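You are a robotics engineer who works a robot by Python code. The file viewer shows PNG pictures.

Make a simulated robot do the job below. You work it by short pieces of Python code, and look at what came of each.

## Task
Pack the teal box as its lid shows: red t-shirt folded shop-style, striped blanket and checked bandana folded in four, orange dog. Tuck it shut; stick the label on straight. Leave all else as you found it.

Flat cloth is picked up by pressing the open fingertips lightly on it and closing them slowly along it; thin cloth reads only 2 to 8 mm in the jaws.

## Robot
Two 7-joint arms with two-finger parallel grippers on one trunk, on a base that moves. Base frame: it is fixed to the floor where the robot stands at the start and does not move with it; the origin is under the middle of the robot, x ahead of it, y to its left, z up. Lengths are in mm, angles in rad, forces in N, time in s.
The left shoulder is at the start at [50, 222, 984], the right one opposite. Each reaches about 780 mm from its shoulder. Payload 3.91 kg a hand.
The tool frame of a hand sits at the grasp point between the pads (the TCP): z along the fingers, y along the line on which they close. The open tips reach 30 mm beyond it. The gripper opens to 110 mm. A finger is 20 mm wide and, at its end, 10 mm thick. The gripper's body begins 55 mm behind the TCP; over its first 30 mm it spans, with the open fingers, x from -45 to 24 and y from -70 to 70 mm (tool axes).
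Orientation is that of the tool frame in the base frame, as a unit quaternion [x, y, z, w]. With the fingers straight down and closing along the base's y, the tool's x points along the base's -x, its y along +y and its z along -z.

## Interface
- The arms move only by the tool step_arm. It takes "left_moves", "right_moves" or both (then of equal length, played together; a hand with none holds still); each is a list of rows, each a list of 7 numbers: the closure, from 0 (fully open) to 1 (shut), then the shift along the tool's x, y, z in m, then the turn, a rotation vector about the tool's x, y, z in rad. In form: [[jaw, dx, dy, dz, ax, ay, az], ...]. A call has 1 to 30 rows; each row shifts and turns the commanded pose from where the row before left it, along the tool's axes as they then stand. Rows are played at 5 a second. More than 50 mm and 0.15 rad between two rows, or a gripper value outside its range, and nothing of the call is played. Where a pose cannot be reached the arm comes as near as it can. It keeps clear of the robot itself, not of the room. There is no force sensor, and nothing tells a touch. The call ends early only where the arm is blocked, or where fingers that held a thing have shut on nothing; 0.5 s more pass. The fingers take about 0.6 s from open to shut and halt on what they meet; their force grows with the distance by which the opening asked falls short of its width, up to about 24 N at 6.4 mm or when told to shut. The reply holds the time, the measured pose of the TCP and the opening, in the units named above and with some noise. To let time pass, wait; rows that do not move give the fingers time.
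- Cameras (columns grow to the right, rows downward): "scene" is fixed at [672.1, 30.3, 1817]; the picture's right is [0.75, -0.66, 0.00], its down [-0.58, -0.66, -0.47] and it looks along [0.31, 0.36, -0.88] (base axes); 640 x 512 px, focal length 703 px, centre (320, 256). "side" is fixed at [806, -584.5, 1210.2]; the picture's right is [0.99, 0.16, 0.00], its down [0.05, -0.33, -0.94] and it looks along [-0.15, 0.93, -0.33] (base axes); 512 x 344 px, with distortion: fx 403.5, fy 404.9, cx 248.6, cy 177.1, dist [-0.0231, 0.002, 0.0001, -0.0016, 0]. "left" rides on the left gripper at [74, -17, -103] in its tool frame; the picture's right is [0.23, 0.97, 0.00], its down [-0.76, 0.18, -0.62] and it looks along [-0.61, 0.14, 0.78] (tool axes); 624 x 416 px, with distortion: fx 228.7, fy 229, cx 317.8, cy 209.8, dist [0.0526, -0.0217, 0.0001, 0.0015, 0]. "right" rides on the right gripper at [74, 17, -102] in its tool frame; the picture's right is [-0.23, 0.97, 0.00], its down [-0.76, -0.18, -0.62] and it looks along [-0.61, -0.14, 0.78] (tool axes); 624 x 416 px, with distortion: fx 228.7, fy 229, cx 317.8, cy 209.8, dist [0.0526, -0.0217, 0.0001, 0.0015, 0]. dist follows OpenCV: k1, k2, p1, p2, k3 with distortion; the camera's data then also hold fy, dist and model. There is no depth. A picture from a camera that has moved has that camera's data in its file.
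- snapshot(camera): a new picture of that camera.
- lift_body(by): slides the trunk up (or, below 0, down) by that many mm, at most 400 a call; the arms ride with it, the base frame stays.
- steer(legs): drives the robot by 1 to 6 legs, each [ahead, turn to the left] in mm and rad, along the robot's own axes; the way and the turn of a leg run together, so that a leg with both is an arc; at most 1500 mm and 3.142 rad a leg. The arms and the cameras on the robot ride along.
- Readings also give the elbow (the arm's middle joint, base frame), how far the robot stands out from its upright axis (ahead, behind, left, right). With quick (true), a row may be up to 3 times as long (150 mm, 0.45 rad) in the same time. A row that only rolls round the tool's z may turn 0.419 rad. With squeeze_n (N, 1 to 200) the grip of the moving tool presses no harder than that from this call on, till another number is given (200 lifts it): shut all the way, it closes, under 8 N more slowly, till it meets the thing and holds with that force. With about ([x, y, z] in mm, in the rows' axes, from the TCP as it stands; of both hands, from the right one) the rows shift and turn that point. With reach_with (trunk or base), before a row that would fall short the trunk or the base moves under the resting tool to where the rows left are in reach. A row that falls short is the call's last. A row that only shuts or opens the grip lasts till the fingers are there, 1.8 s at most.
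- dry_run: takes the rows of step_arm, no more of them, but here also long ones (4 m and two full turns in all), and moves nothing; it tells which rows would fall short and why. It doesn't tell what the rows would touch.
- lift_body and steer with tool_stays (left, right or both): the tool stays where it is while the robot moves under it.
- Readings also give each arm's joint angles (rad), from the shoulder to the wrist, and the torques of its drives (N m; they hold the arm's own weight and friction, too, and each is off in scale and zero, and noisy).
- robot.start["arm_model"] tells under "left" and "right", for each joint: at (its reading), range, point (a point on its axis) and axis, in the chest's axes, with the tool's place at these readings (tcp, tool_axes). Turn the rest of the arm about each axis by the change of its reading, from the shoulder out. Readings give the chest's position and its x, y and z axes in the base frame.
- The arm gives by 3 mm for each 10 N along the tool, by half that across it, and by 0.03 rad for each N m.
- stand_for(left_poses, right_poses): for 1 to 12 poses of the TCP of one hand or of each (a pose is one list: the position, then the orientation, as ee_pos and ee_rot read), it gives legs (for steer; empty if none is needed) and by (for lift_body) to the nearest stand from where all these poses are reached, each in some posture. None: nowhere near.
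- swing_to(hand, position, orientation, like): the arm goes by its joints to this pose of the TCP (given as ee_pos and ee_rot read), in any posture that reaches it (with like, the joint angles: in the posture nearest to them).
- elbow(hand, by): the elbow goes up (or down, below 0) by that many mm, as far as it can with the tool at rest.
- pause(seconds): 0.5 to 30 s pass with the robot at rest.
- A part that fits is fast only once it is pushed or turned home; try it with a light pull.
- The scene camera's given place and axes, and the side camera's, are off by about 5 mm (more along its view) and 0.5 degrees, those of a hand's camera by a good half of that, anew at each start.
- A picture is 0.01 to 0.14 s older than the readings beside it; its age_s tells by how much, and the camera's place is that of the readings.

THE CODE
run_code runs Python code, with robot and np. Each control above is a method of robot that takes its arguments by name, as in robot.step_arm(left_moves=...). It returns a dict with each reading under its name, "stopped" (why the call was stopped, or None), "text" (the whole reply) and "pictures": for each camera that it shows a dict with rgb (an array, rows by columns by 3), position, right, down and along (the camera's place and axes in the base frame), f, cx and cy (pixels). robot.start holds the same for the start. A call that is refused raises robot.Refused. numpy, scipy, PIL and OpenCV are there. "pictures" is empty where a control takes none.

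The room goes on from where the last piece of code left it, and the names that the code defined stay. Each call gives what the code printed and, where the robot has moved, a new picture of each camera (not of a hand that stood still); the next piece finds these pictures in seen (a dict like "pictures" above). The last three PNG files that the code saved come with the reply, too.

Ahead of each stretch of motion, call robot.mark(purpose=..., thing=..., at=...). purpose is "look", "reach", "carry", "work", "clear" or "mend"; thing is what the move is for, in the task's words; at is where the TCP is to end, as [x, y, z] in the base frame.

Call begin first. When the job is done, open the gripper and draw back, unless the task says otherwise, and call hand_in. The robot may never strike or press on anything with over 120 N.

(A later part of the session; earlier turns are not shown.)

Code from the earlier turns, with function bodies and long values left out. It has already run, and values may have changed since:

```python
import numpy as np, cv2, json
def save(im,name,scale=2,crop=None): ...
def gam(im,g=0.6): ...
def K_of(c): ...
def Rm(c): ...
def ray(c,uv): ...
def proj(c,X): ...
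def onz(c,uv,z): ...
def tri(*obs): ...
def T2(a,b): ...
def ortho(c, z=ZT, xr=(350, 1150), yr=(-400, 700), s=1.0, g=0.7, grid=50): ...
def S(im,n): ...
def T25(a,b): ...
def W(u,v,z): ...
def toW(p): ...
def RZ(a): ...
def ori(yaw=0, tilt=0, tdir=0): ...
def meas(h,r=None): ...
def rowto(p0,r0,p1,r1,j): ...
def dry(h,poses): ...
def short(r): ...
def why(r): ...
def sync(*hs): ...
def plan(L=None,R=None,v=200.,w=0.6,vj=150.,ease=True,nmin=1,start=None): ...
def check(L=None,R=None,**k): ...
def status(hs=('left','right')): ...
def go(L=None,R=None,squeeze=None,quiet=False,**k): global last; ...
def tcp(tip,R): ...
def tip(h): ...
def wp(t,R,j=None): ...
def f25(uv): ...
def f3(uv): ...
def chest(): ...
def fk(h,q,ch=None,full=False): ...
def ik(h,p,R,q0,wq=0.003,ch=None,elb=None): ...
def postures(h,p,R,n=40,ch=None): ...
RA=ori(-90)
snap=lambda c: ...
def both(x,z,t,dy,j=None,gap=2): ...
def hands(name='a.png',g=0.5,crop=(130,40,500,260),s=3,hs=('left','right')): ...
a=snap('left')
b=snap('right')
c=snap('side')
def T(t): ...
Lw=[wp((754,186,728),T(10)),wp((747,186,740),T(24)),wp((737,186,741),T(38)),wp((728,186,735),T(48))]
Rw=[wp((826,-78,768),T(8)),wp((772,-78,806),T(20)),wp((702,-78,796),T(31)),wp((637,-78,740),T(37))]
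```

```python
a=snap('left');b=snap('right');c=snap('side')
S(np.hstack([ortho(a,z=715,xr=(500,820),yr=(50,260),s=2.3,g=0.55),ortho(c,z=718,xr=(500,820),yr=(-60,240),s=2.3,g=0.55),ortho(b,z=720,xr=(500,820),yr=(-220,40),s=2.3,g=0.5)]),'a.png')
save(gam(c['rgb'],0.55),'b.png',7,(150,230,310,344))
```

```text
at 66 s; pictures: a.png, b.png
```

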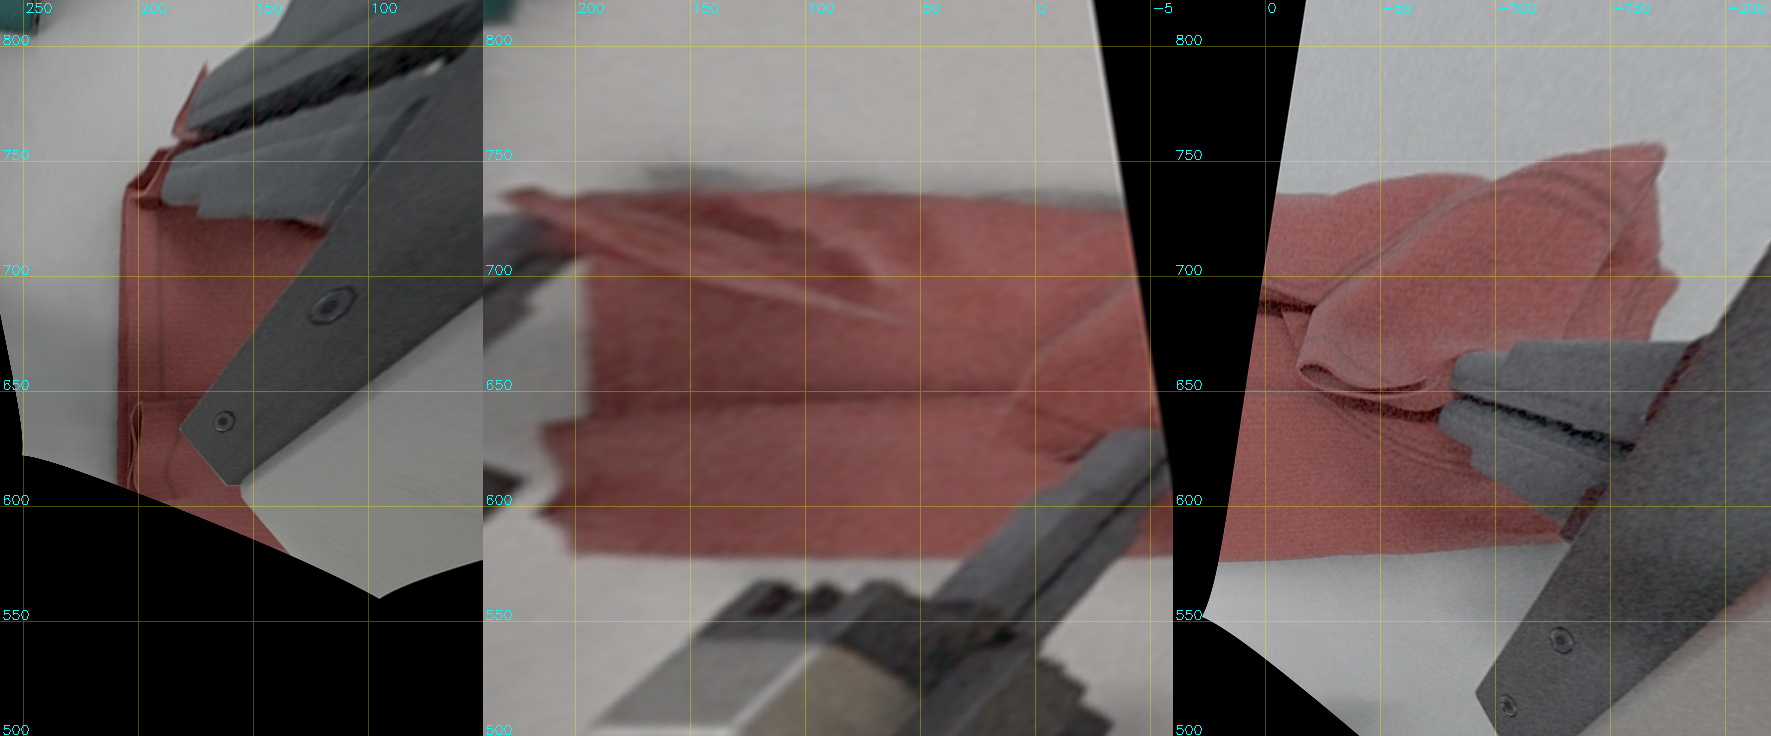

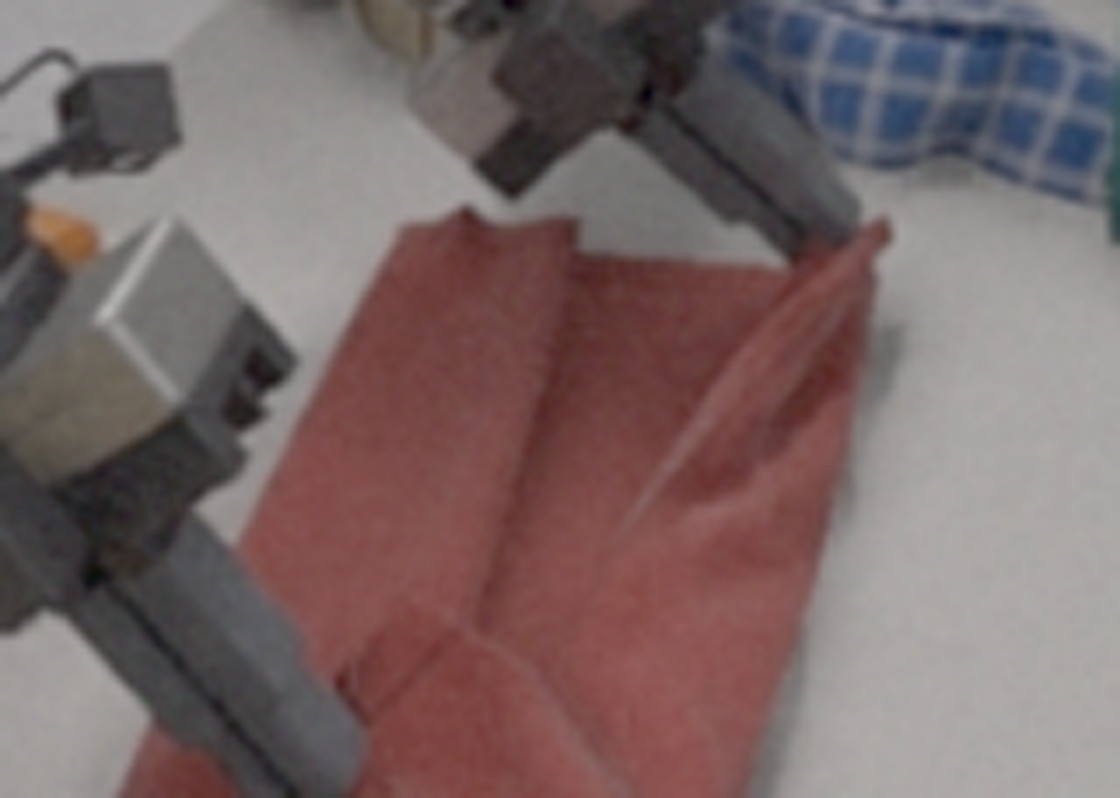

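```python
Lw=[wp((716,186,729),T(50),0),wp((709,186,736),T(52),24),wp((672,186,735),T(52),24),wp((655,195,790),T(20),40)]
Rw=[wp((633,-78,738),T(36),0),wp((627,-78,742),T(34),24),wp((595,-78,746),T(24),26),wp((650,-60,830),T(5),40)]
if check(L=Lw,R=Rw,v=[50,40,70,160],vj=70):
    robot.mark(purpose="clear",thing="red t-shirt",at=[650,-60,860])
    go(L=Lw,R=Rw,v=[50,40,70,160],vj=70)
    a=snap('left');b=snap('right');c=snap('side')
    S(np.hstack([ortho(a,z=718,xr=(500,820),yr=(20,240),s=2.3,g=0.55),ortho(c,z=718,xr=(500,820),yr=(-60,240),s=2.3,g=0.55),ortho(b,z=722,xr=(500,820),yr=(-220,40),s=2.3,g=0.5)]),'a.png')
    save(gam(c['rgb'],0.55),'b.png',7,(150,230,310,344))
```

```text
dry 12 rows: every row is in reach
left tcp [645.5 195.1 818.6] err [0.76 0.1  0.41] rot err mrad [-1.39  0.62 -0.25] grip 38.3 | q [1.742, 0.476, -1.696, 2.082, 1.33, -1.491, 0.122] | tq [13.54, -0.19, 7.42, -0.87, -0.27, -0.27, -0.05] elbow [585.0, 482.0, 1028.0]
right tcp [647.5 -59.5 859.5] err [ 0.11  0.5  -0.39] rot err mrad [1.35 0.98 1.47] grip 38.3 | q [1.696, 0.887, -1.503, 1.962, -1.504, 1.646, -0.56] | tq [16.04, 0.05, 6.59, -0.18, -0.1, -0.19, -0.01] elbow [465.0, -293.0, 1011.0]
t 69.4 chest [243.2, 163.6, 984.1]
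at 69 s; pictures: scene, right, left, side, a.png, b.png
```

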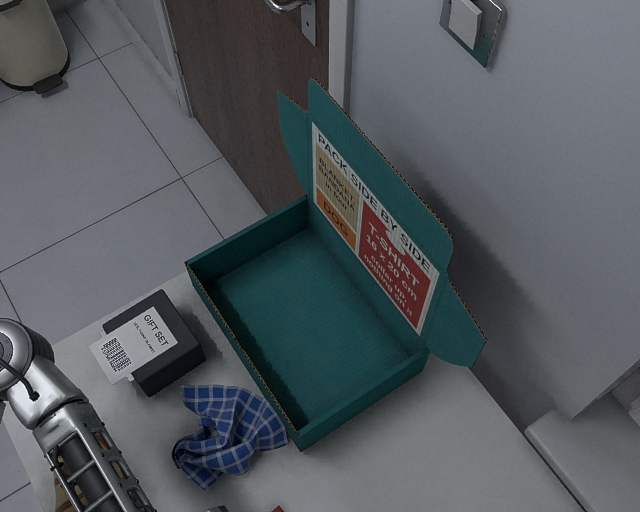

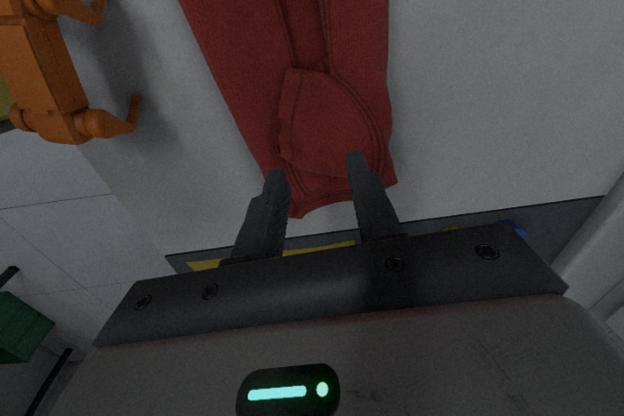

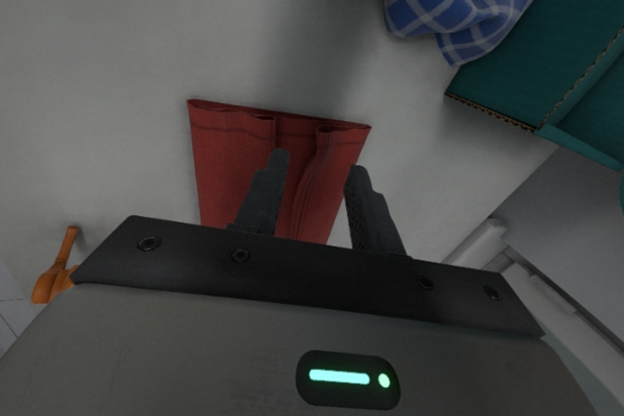

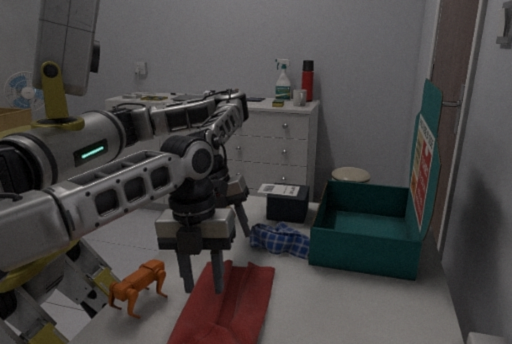

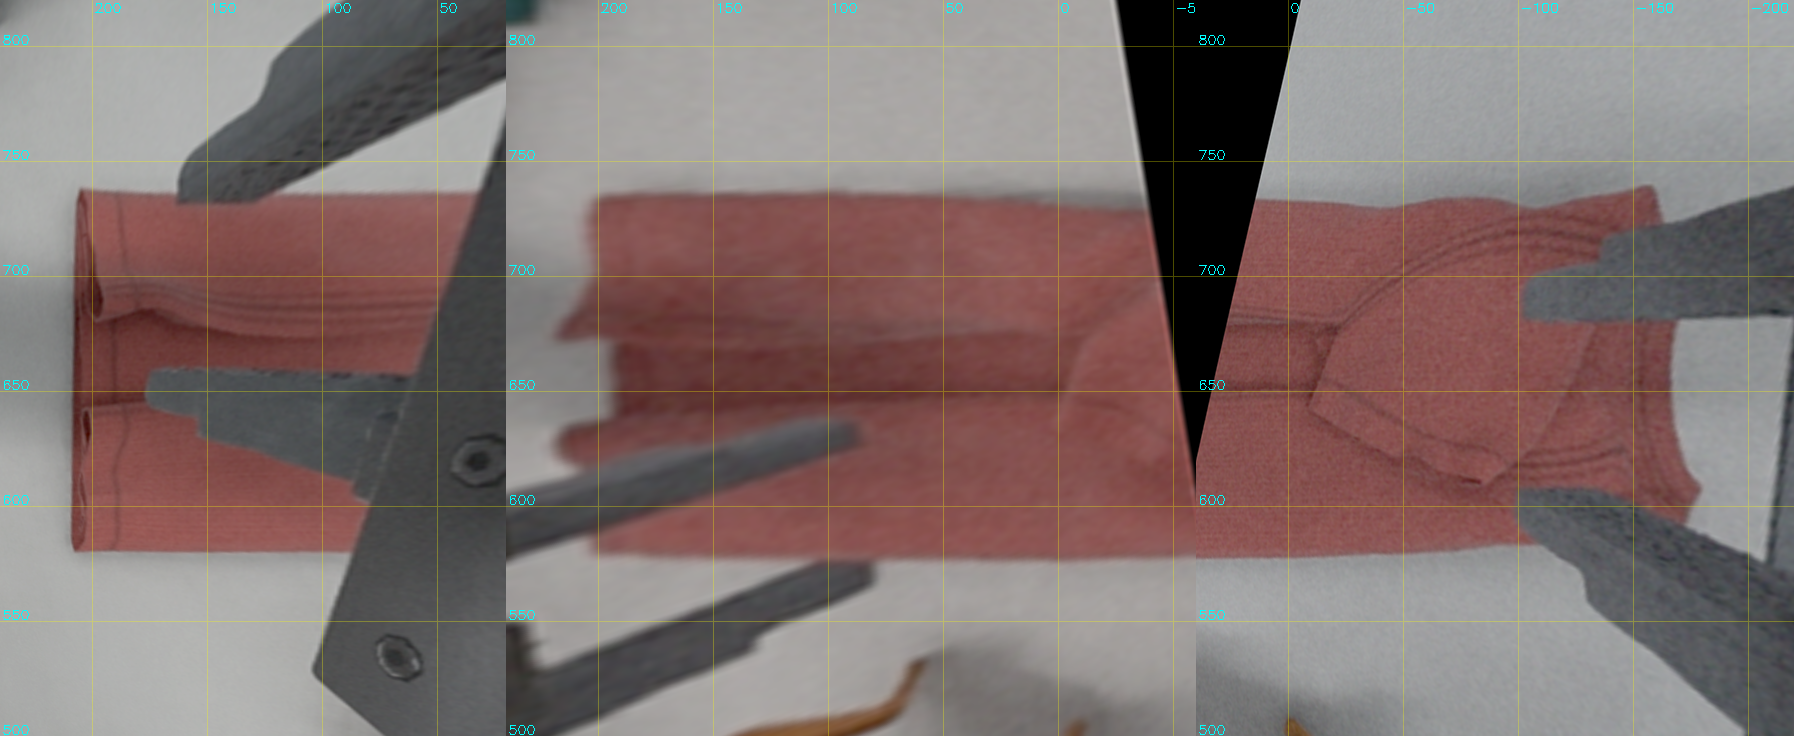

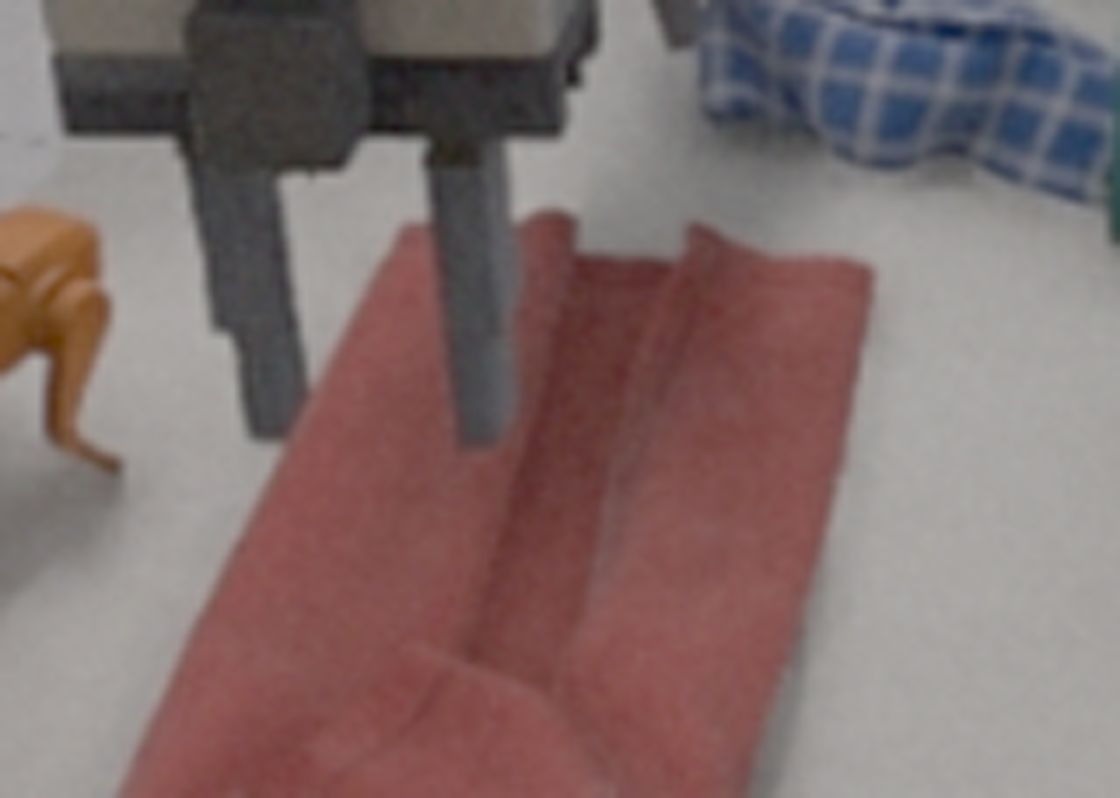

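```python
OL=ori(0);OR=ori(-180)
Lw=[wp((605,180,775),ori(-25),52),wp((595,170,742),OL,52),wp((595,170,711),OL,52)]
Rw=[wp((715,90,800),ori(-155),52),wp((721,170,742),OR,52),wp((721,170,711),OR,52)]
arcL=[wp((595,130,785),ori(0,2,90)),wp((595,45,820),ori(0,5,90)),wp((596,-45,795),ori(0,7,90)),wp((597,-88,745),ori(0,8,90))]
arcR=[wp((722,130,785),ori(-180,8,90)),wp((722,45,820),ori(-180,16,90)),wp((722,-45,795),ori(-180,24,90)),wp((722,-88,745),ori(-180,30,90))]
if check(L=Lw+arcL,R=Rw+arcR):
    robot.mark(purpose="reach",thing="red t-shirt",at=[721,170,742])
    go(L=Lw,R=Rw,v=[200,150,50],w=0.7)
    _=hands(crop=(130,0,500,260),s=2.6)
```

```text
dry 25 rows: left hand would fall short: row 23, 24, 25 (row 23: joint 2 at its end (1 is at the shoulder); short by 24.0 mm and 0.017 rad; no clear posture reaches the last pose from here; it does with the tool turned by [-0.367, -0.367, -0.052] rad about the base axes; with reach_with the robot looks for a place from which the rows are in reach)
at 69 s; pictures: scene, side
```

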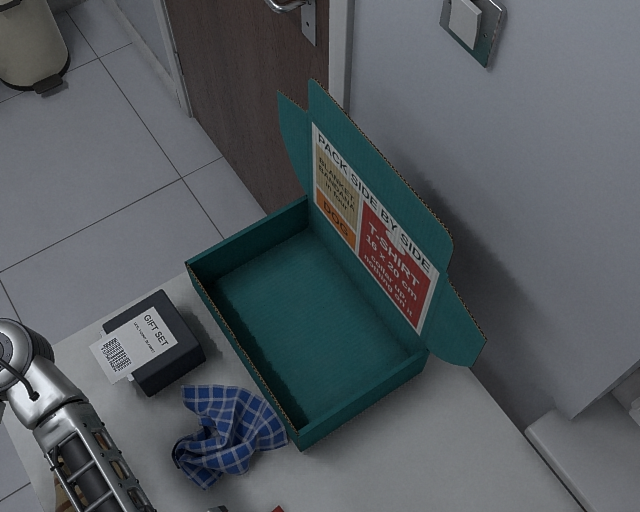

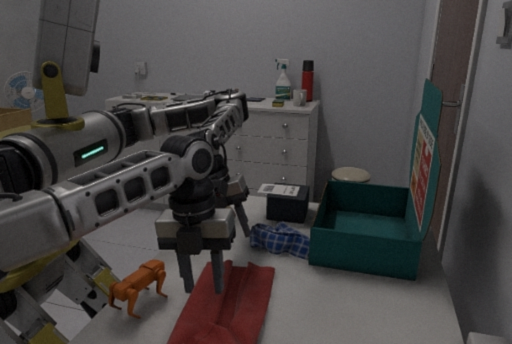

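```python
pullL=[wp((595,230,730),OL)];pullR=[wp((721,230,730),OR)]
arcL=[wp((595,190,785),ori(0,1,90)),wp((595,105,820),ori(0,2,90)),wp((596,15,795),ori(0,3,90)),wp((597,-28,745),ori(0,3,90))]
arcR=[wp((722,190,785),ori(-180,8,90)),wp((722,105,820),ori(-180,16,90)),wp((722,15,795),ori(-180,24,90)),wp((722,-28,745),ori(-180,30,90))]
brL=[wp((597,-85,745),ori(0,-12,90))];brR=[wp((722,-85,745),ori(-180,30,90))]
if check(L=Lw+pullL+arcL+brL,R=Rw+pullR+arcR+brR):
    robot.mark(purpose="reach",thing="red t-shirt",at=[721,170,742])
    go(L=Lw,R=Rw,v=[200,150,50],w=0.7)
    _=hands(crop=(130,0,500,260),s=2.6)
```

```text
dry 28 rows: every row is in reach
left tcp [595.8 170.3 744.1] err [0.8 0.3 3.1] rot err mrad [ 2. -4. -2.] grip 51.3 | q [1.539, 0.384, -1.712, 1.953, 1.484, -1.442, 1.642] | tq [11.28, -0.67, 5.05, 0.16, 0.0, -0.07, -0.03] elbow [597.0, 456.0, 973.0]
right tcp [720.7 170.8 744.5] err [-0.3  0.8  3.5] rot err mrad [ 2. -4.  4.] grip 51.6 | q [1.508, 0.052, -1.655, 1.223, -1.602, 1.464, 1.105] | tq [16.22, -0.46, 3.89, 0.03, -0.09, -0.32, -0.14] elbow [575.0, -77.0, 964.0]
t 73.1 chest [242.4, 163.7, 984.7]
at 73 s; pictures: scene, right, left, side, a.png
```

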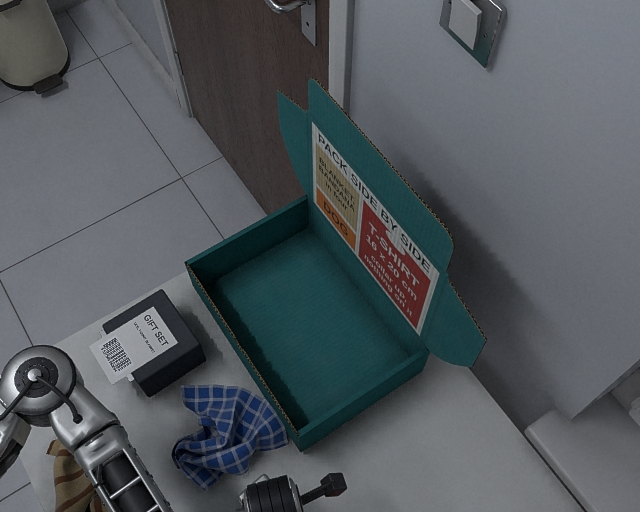

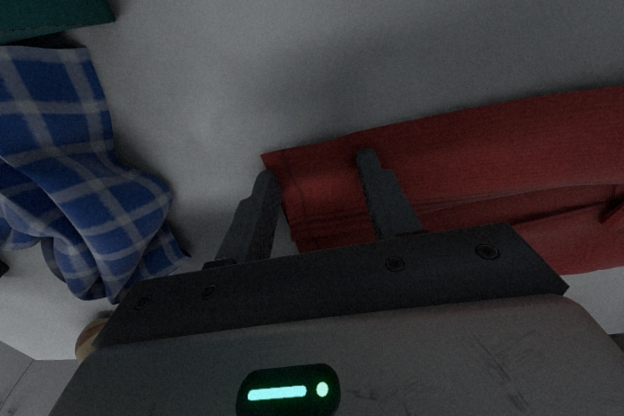

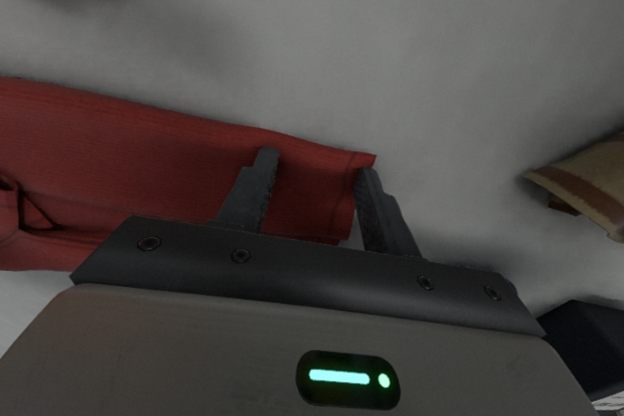

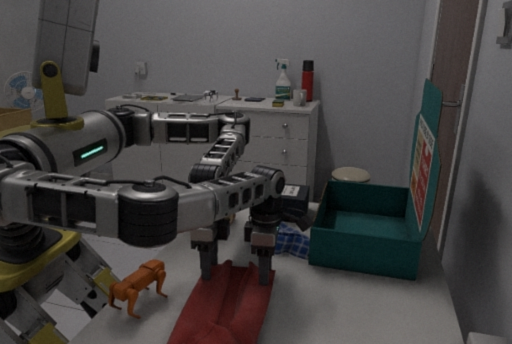

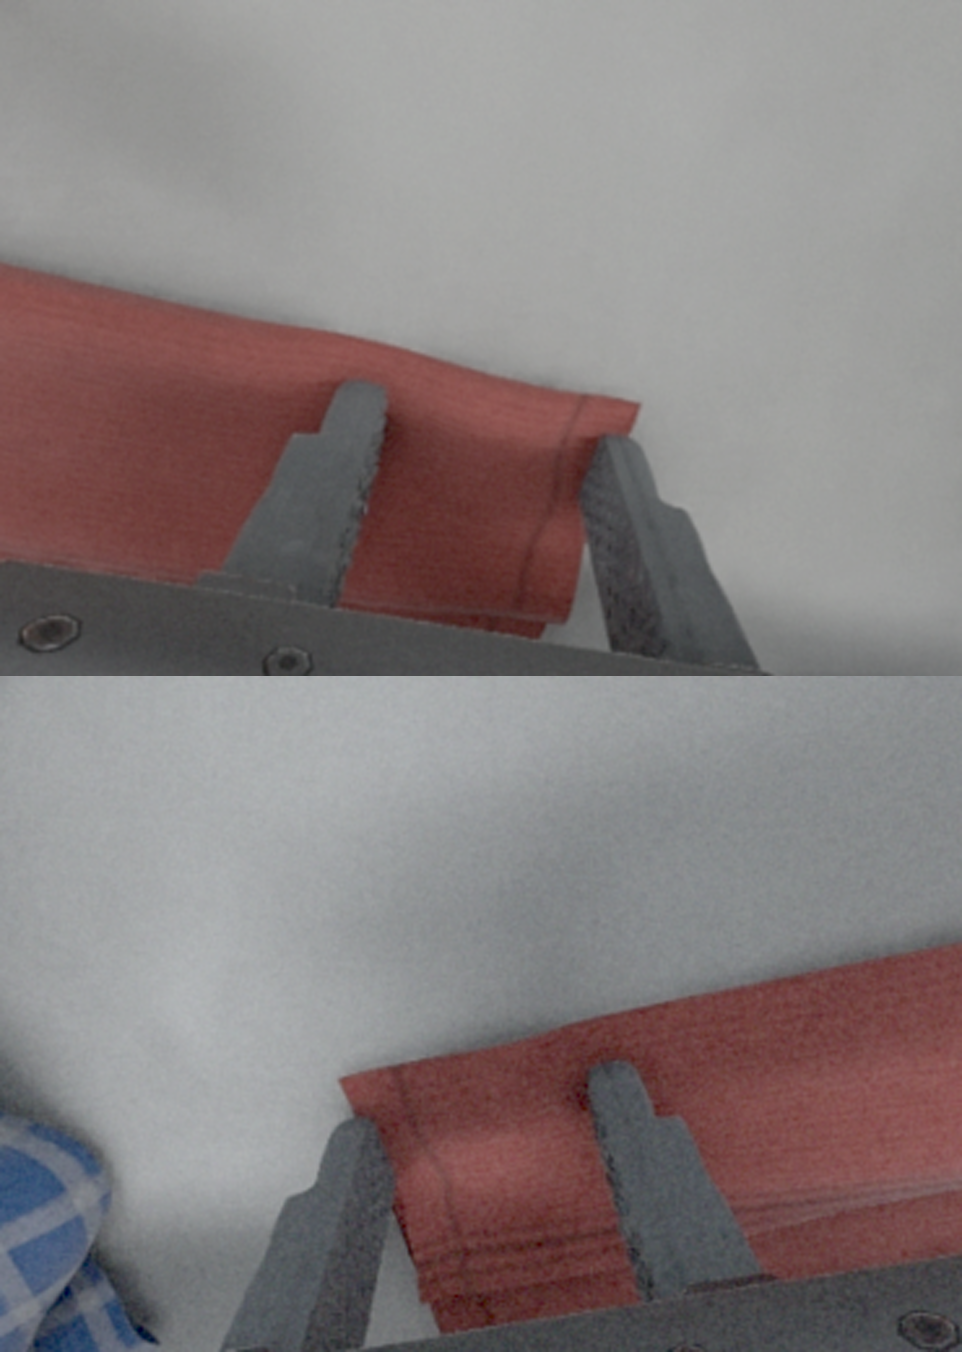

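```python
robot.mark(purpose="work",thing="red t-shirt",at=[721,170,742])
go(L=[wp((595,170,711.5),OL,0)],R=[wp((721,170,711.5),OR,0)],vj=34,ease=False)
_=hands(crop=(130,0,560,260),s=2.6)
```

```text
left tcp [595.8 169.9 744.1] err [ 0.8 -0.1  2.6] rot err mrad [-2.  0.  4.] grip 7.0 | q [1.536, 0.386, -1.707, 1.953, 1.485, -1.442, 1.646] | tq [10.63, -0.45, 5.04, 0.38, 0.18, -0.15, -0.08] elbow [597.0, 457.0, 972.0]
right tcp [720.7 170.6 744.8] err [-0.3  0.6  3.3] rot err mrad [ 2.  0. -0.] grip 7.8 | q [1.508, 0.052, -1.653, 1.223, -1.599, 1.468, 1.108] | tq [17.71, -0.27, 4.48, 0.15, -0.05, -0.23, -0.11] elbow [575.0, -77.0, 964.0]
t 81.8 chest [242.7, 163.7, 984.3]
at 82 s; pictures: scene, right, left, side, a.png
```

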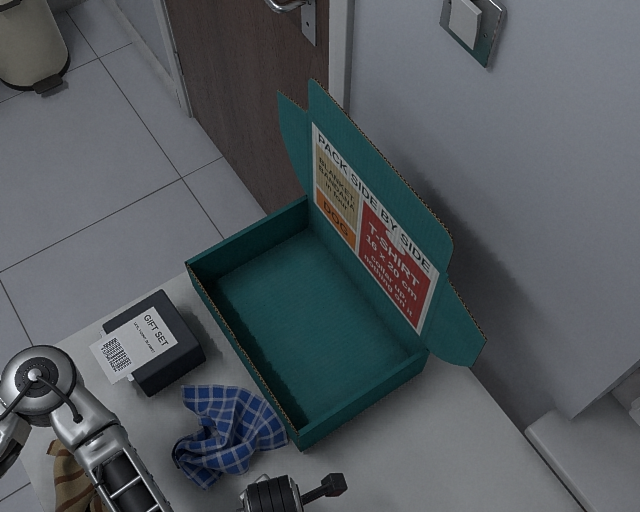

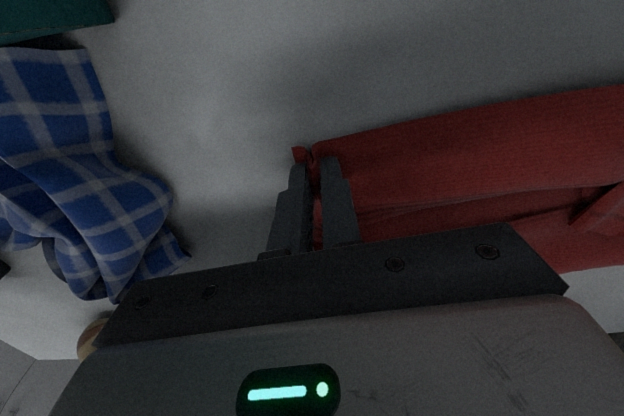

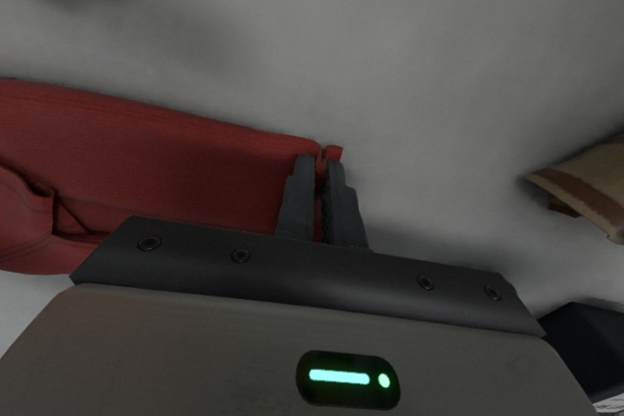

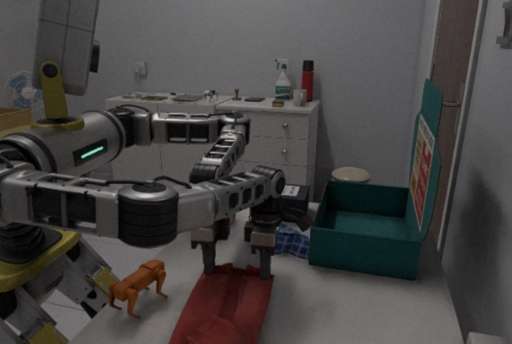

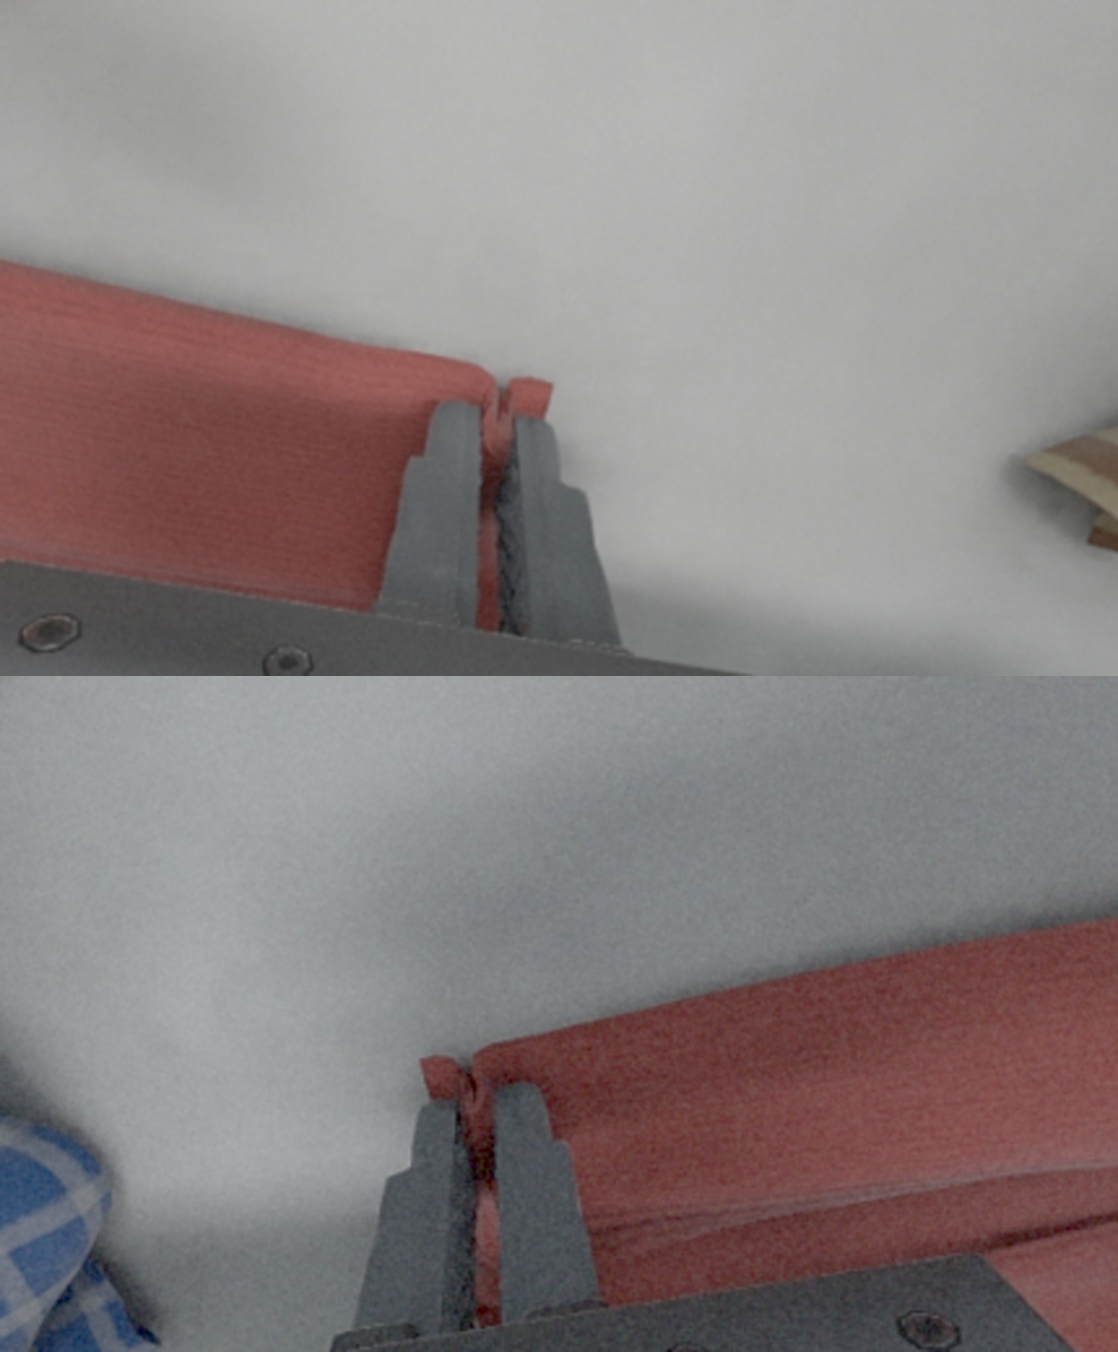

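```python
Lw=[wp((594.5,195,722),OL),wp((594.5,228,735),OL),wp((594.5,198,788),ori(0,1,90)),wp((594.5,115,822),ori(0,2,90)),wp((595,28,798),ori(0,3,90)),wp((596,-15,746),ori(0,4,90))]
Rw=[wp((721.5,195,722),OR),wp((721.5,228,735),OR),wp((721.5,198,788),ori(-180,8,90)),wp((721.5,115,822),ori(-180,16,90)),wp((722,28,798),ori(-180,23,90)),wp((723,-15,746),ori(-180,28,90))]
if check(L=Lw,R=Rw,v=[80,90,130,140,140,110]):
    robot.mark(purpose="work",thing="red t-shirt",at=[723,-29,772])
    go(L=Lw,R=Rw,v=[80,90,130,140,140,110])
    a,b=hands(crop=(40,0,600,280),s=2.2); c=snap('side')
    S(np.hstack([ortho(a,z=720,xr=(500,820),yr=(-150,160),s=2,g=0.55),ortho(b,z=720,xr=(500,820),yr=(-150,160),s=2,g=0.5)]),'b.png')
    save(gam(c['rgb'],0.55),'c.png',7,(150,230,310,344))
```

```text
dry 18 rows: every row is in reach
left tcp [596.4 -16.6 775.7] err [ 0.4   0.49 -0.23] rot err mrad [ 0.23 -1.93 -2.07] grip 6.8 | q [1.606, -0.298, -1.676, 1.218, 1.641, -1.545, 1.58] | tq [14.28, 0.28, 7.65, -0.28, 0.06, -0.19, -0.05] elbow [579.0, 257.0, 992.0]
right tcp [723.7 -28.7 772.7] err [0.7  0.38 0.21] rot err mrad [-6.01 -0.97  3.88] grip 7.3 | q [1.325, 0.792, -1.351, 1.525, -1.349, 1.321, 0.597] | tq [19.39, 0.57, 6.83, 0.78, 0.35, -0.29, -0.16] elbow [481.0, -274.0, 934.0]
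t 85.9 chest [243.2, 163.7, 984.0]
at 86 s; pictures: scene, right, left, side, a.png, b.png, c.png
```

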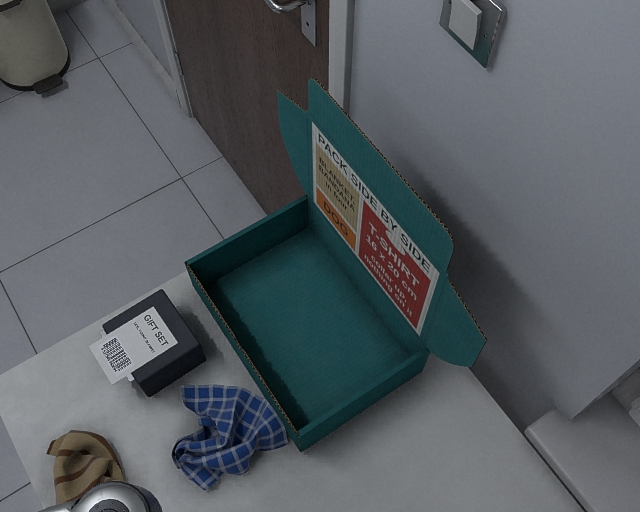

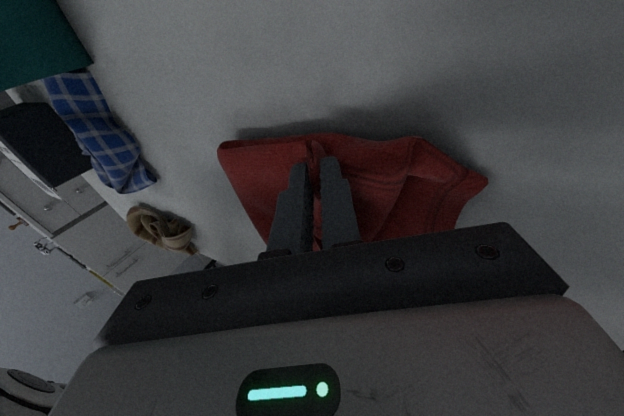

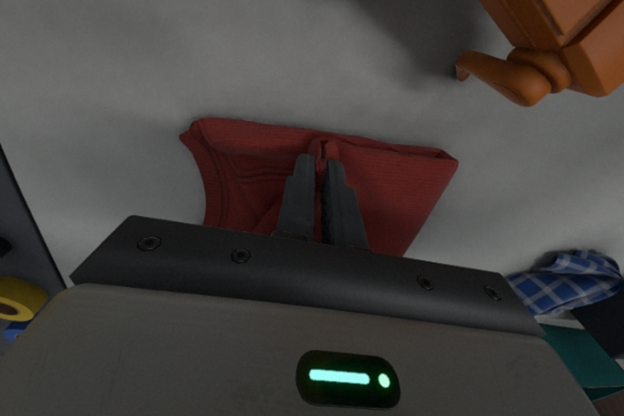

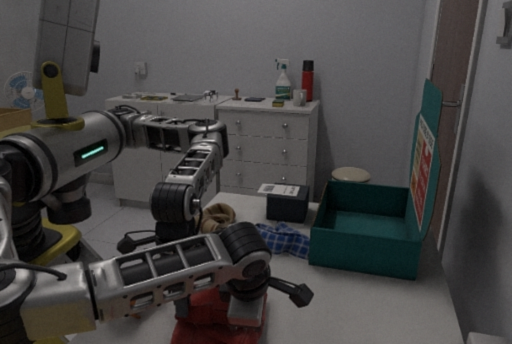

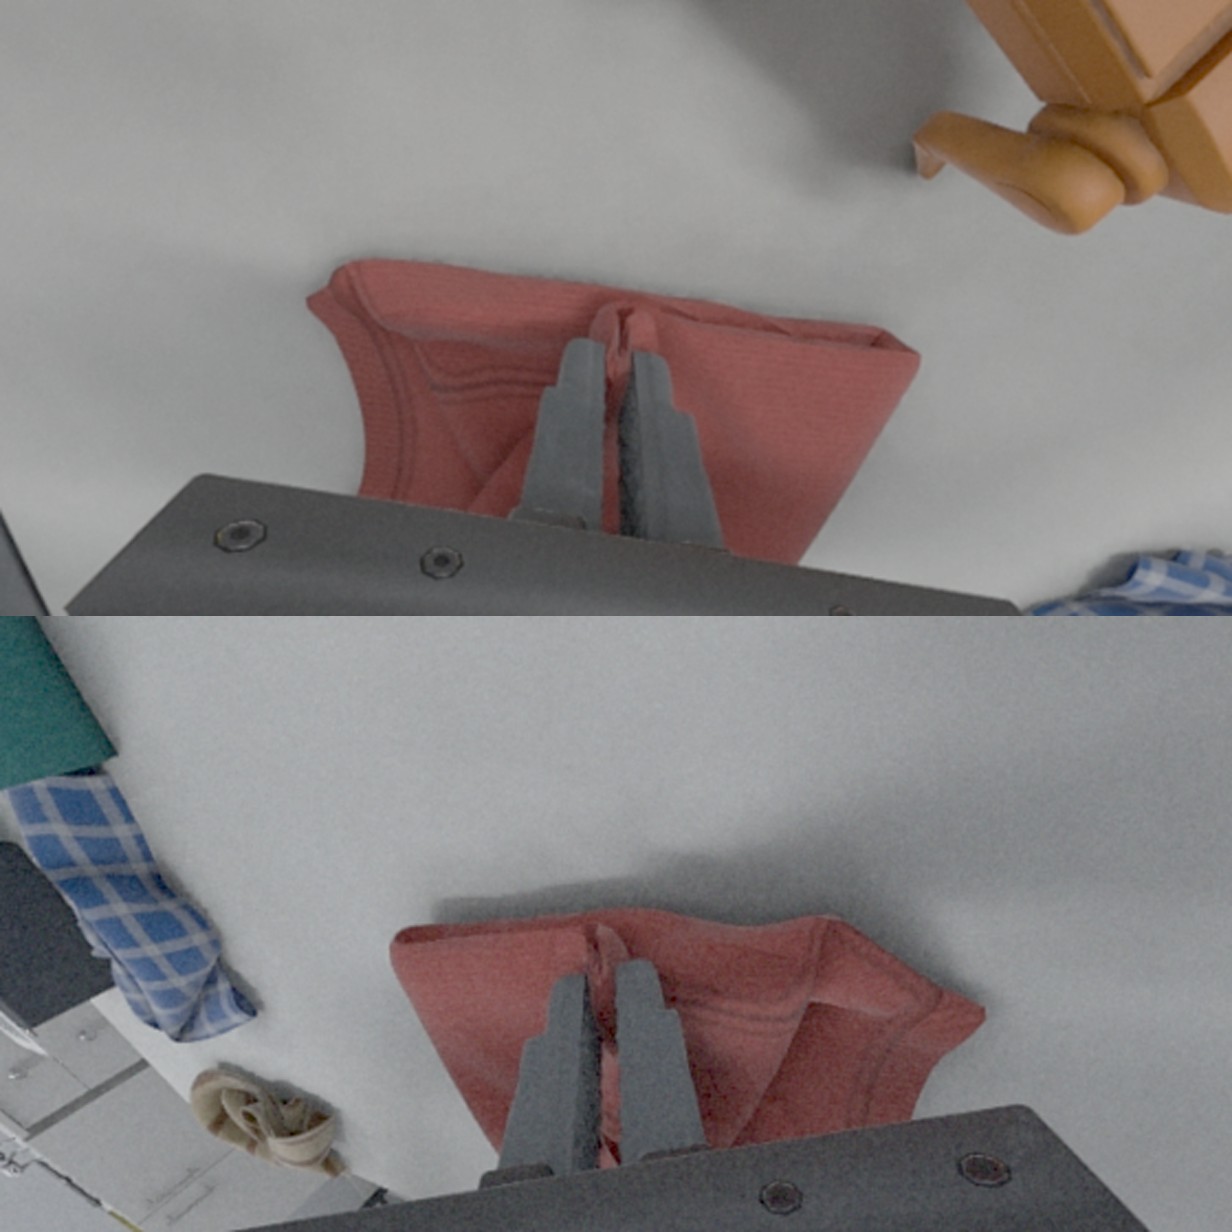

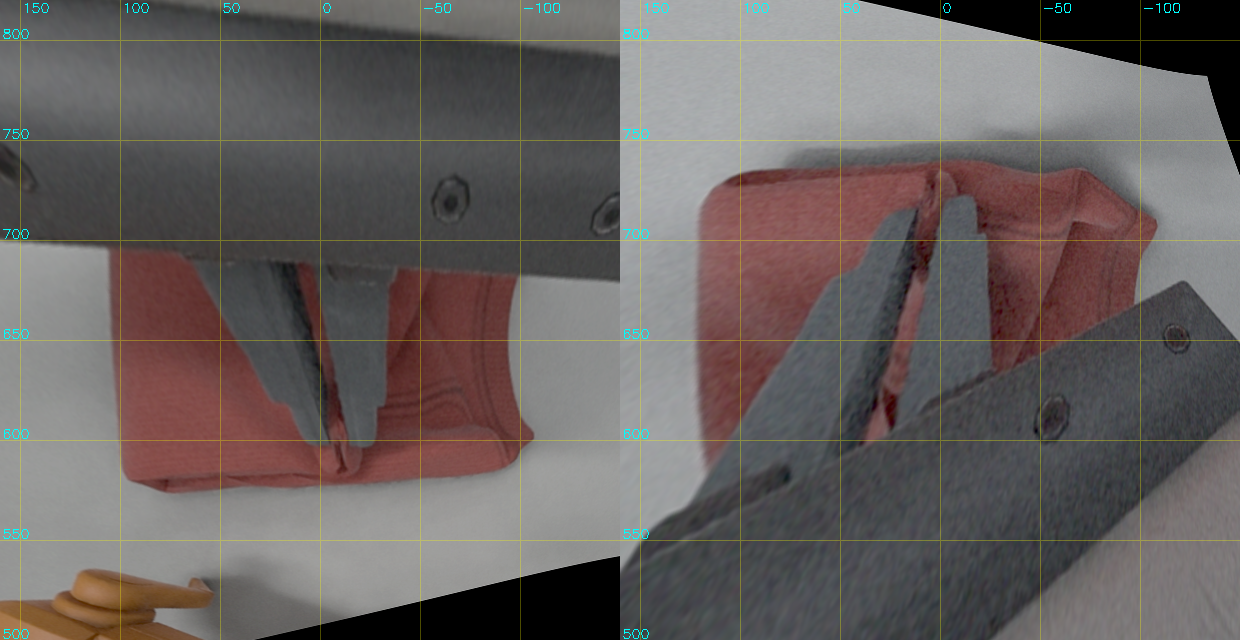

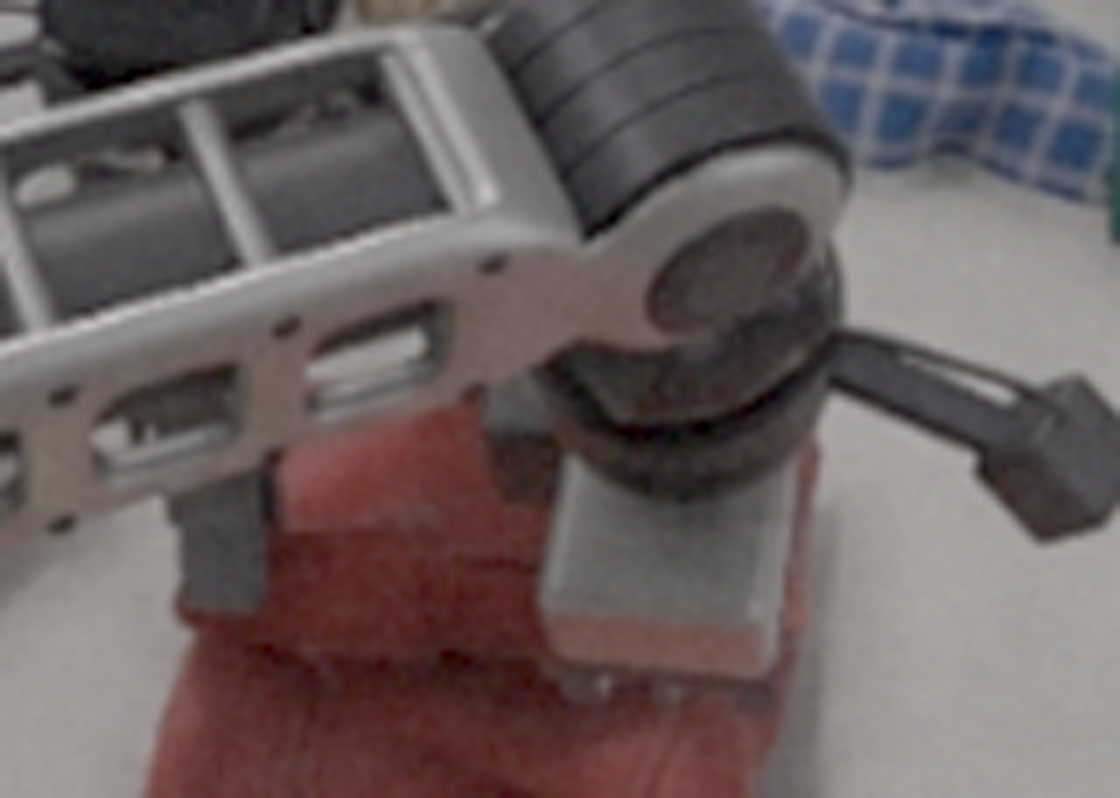

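```python
Lw=[wp((596,-26,744),ori(0,2,90),0),wp((596,-33,745),ori(0,0,90),30),wp((597,-88,745),ori(0,-13,90),30),wp((610,-60,795),ori(0,-8,90),50),wp((650,70,805),OL,60)]
Rw=[wp((723,-26,744),ori(-180,28,90),0),wp((723,-33,747),ori(-180,26,90),30),wp((723,-90,745),ori(-180,18,90),30),wp((735,-115,800),ori(-180,10,90),50),wp((700,-140,850),ori(-165),60)]
if check(L=Lw,R=Rw,v=[50,40,80,150,170],vj=75):
    robot.mark(purpose="clear",thing="red t-shirt",at=[650,70,835])
    go(L=Lw,R=Rw,v=[50,40,80,150,170],vj=75)
    a=snap('left');b=snap('right');c=snap('side')
    S(np.hstack([ortho(a,z=728,xr=(520,800),yr=(-150,160),s=2,g=0.55),ortho(b,z=728,xr=(520,800),yr=(-150,160),s=2,g=0.5)]),'b.png')
    save(gam(c['rgb'],0.55),'c.png',7,(150,230,310,344))
```

```text
dry 14 rows: every row is in reach
left tcp [650.8  70.2 835.5] err [0.8 0.2 0.5] rot err mrad [-0.  0. -2.] grip 59.7 | q [1.696, 0.042, -1.58, 1.447, 1.696, -1.583, 1.47] | tq [15.81, 0.45, 7.36, -1.02, 0.03, -0.24, -0.11] elbow [603.0, 355.0, 1020.0]
right tcp [ 700.3 -140.1  880.1] err [ 0.3 -0.1  0.1] rot err mrad [-0.26  1.98  1.06] grip 59.1 | q [1.665, 0.888, -1.417, 1.592, -1.504, 1.798, 0.382] | tq [17.68, -0.77, 6.71, -0.28, 0.15, -0.04, -0.16] elbow [465.0, -293.0, 1004.0]
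t 89.2 chest [243.3, 163.6, 982.2]
at 89 s; pictures: scene, right, left, side, b.png, c.png
```

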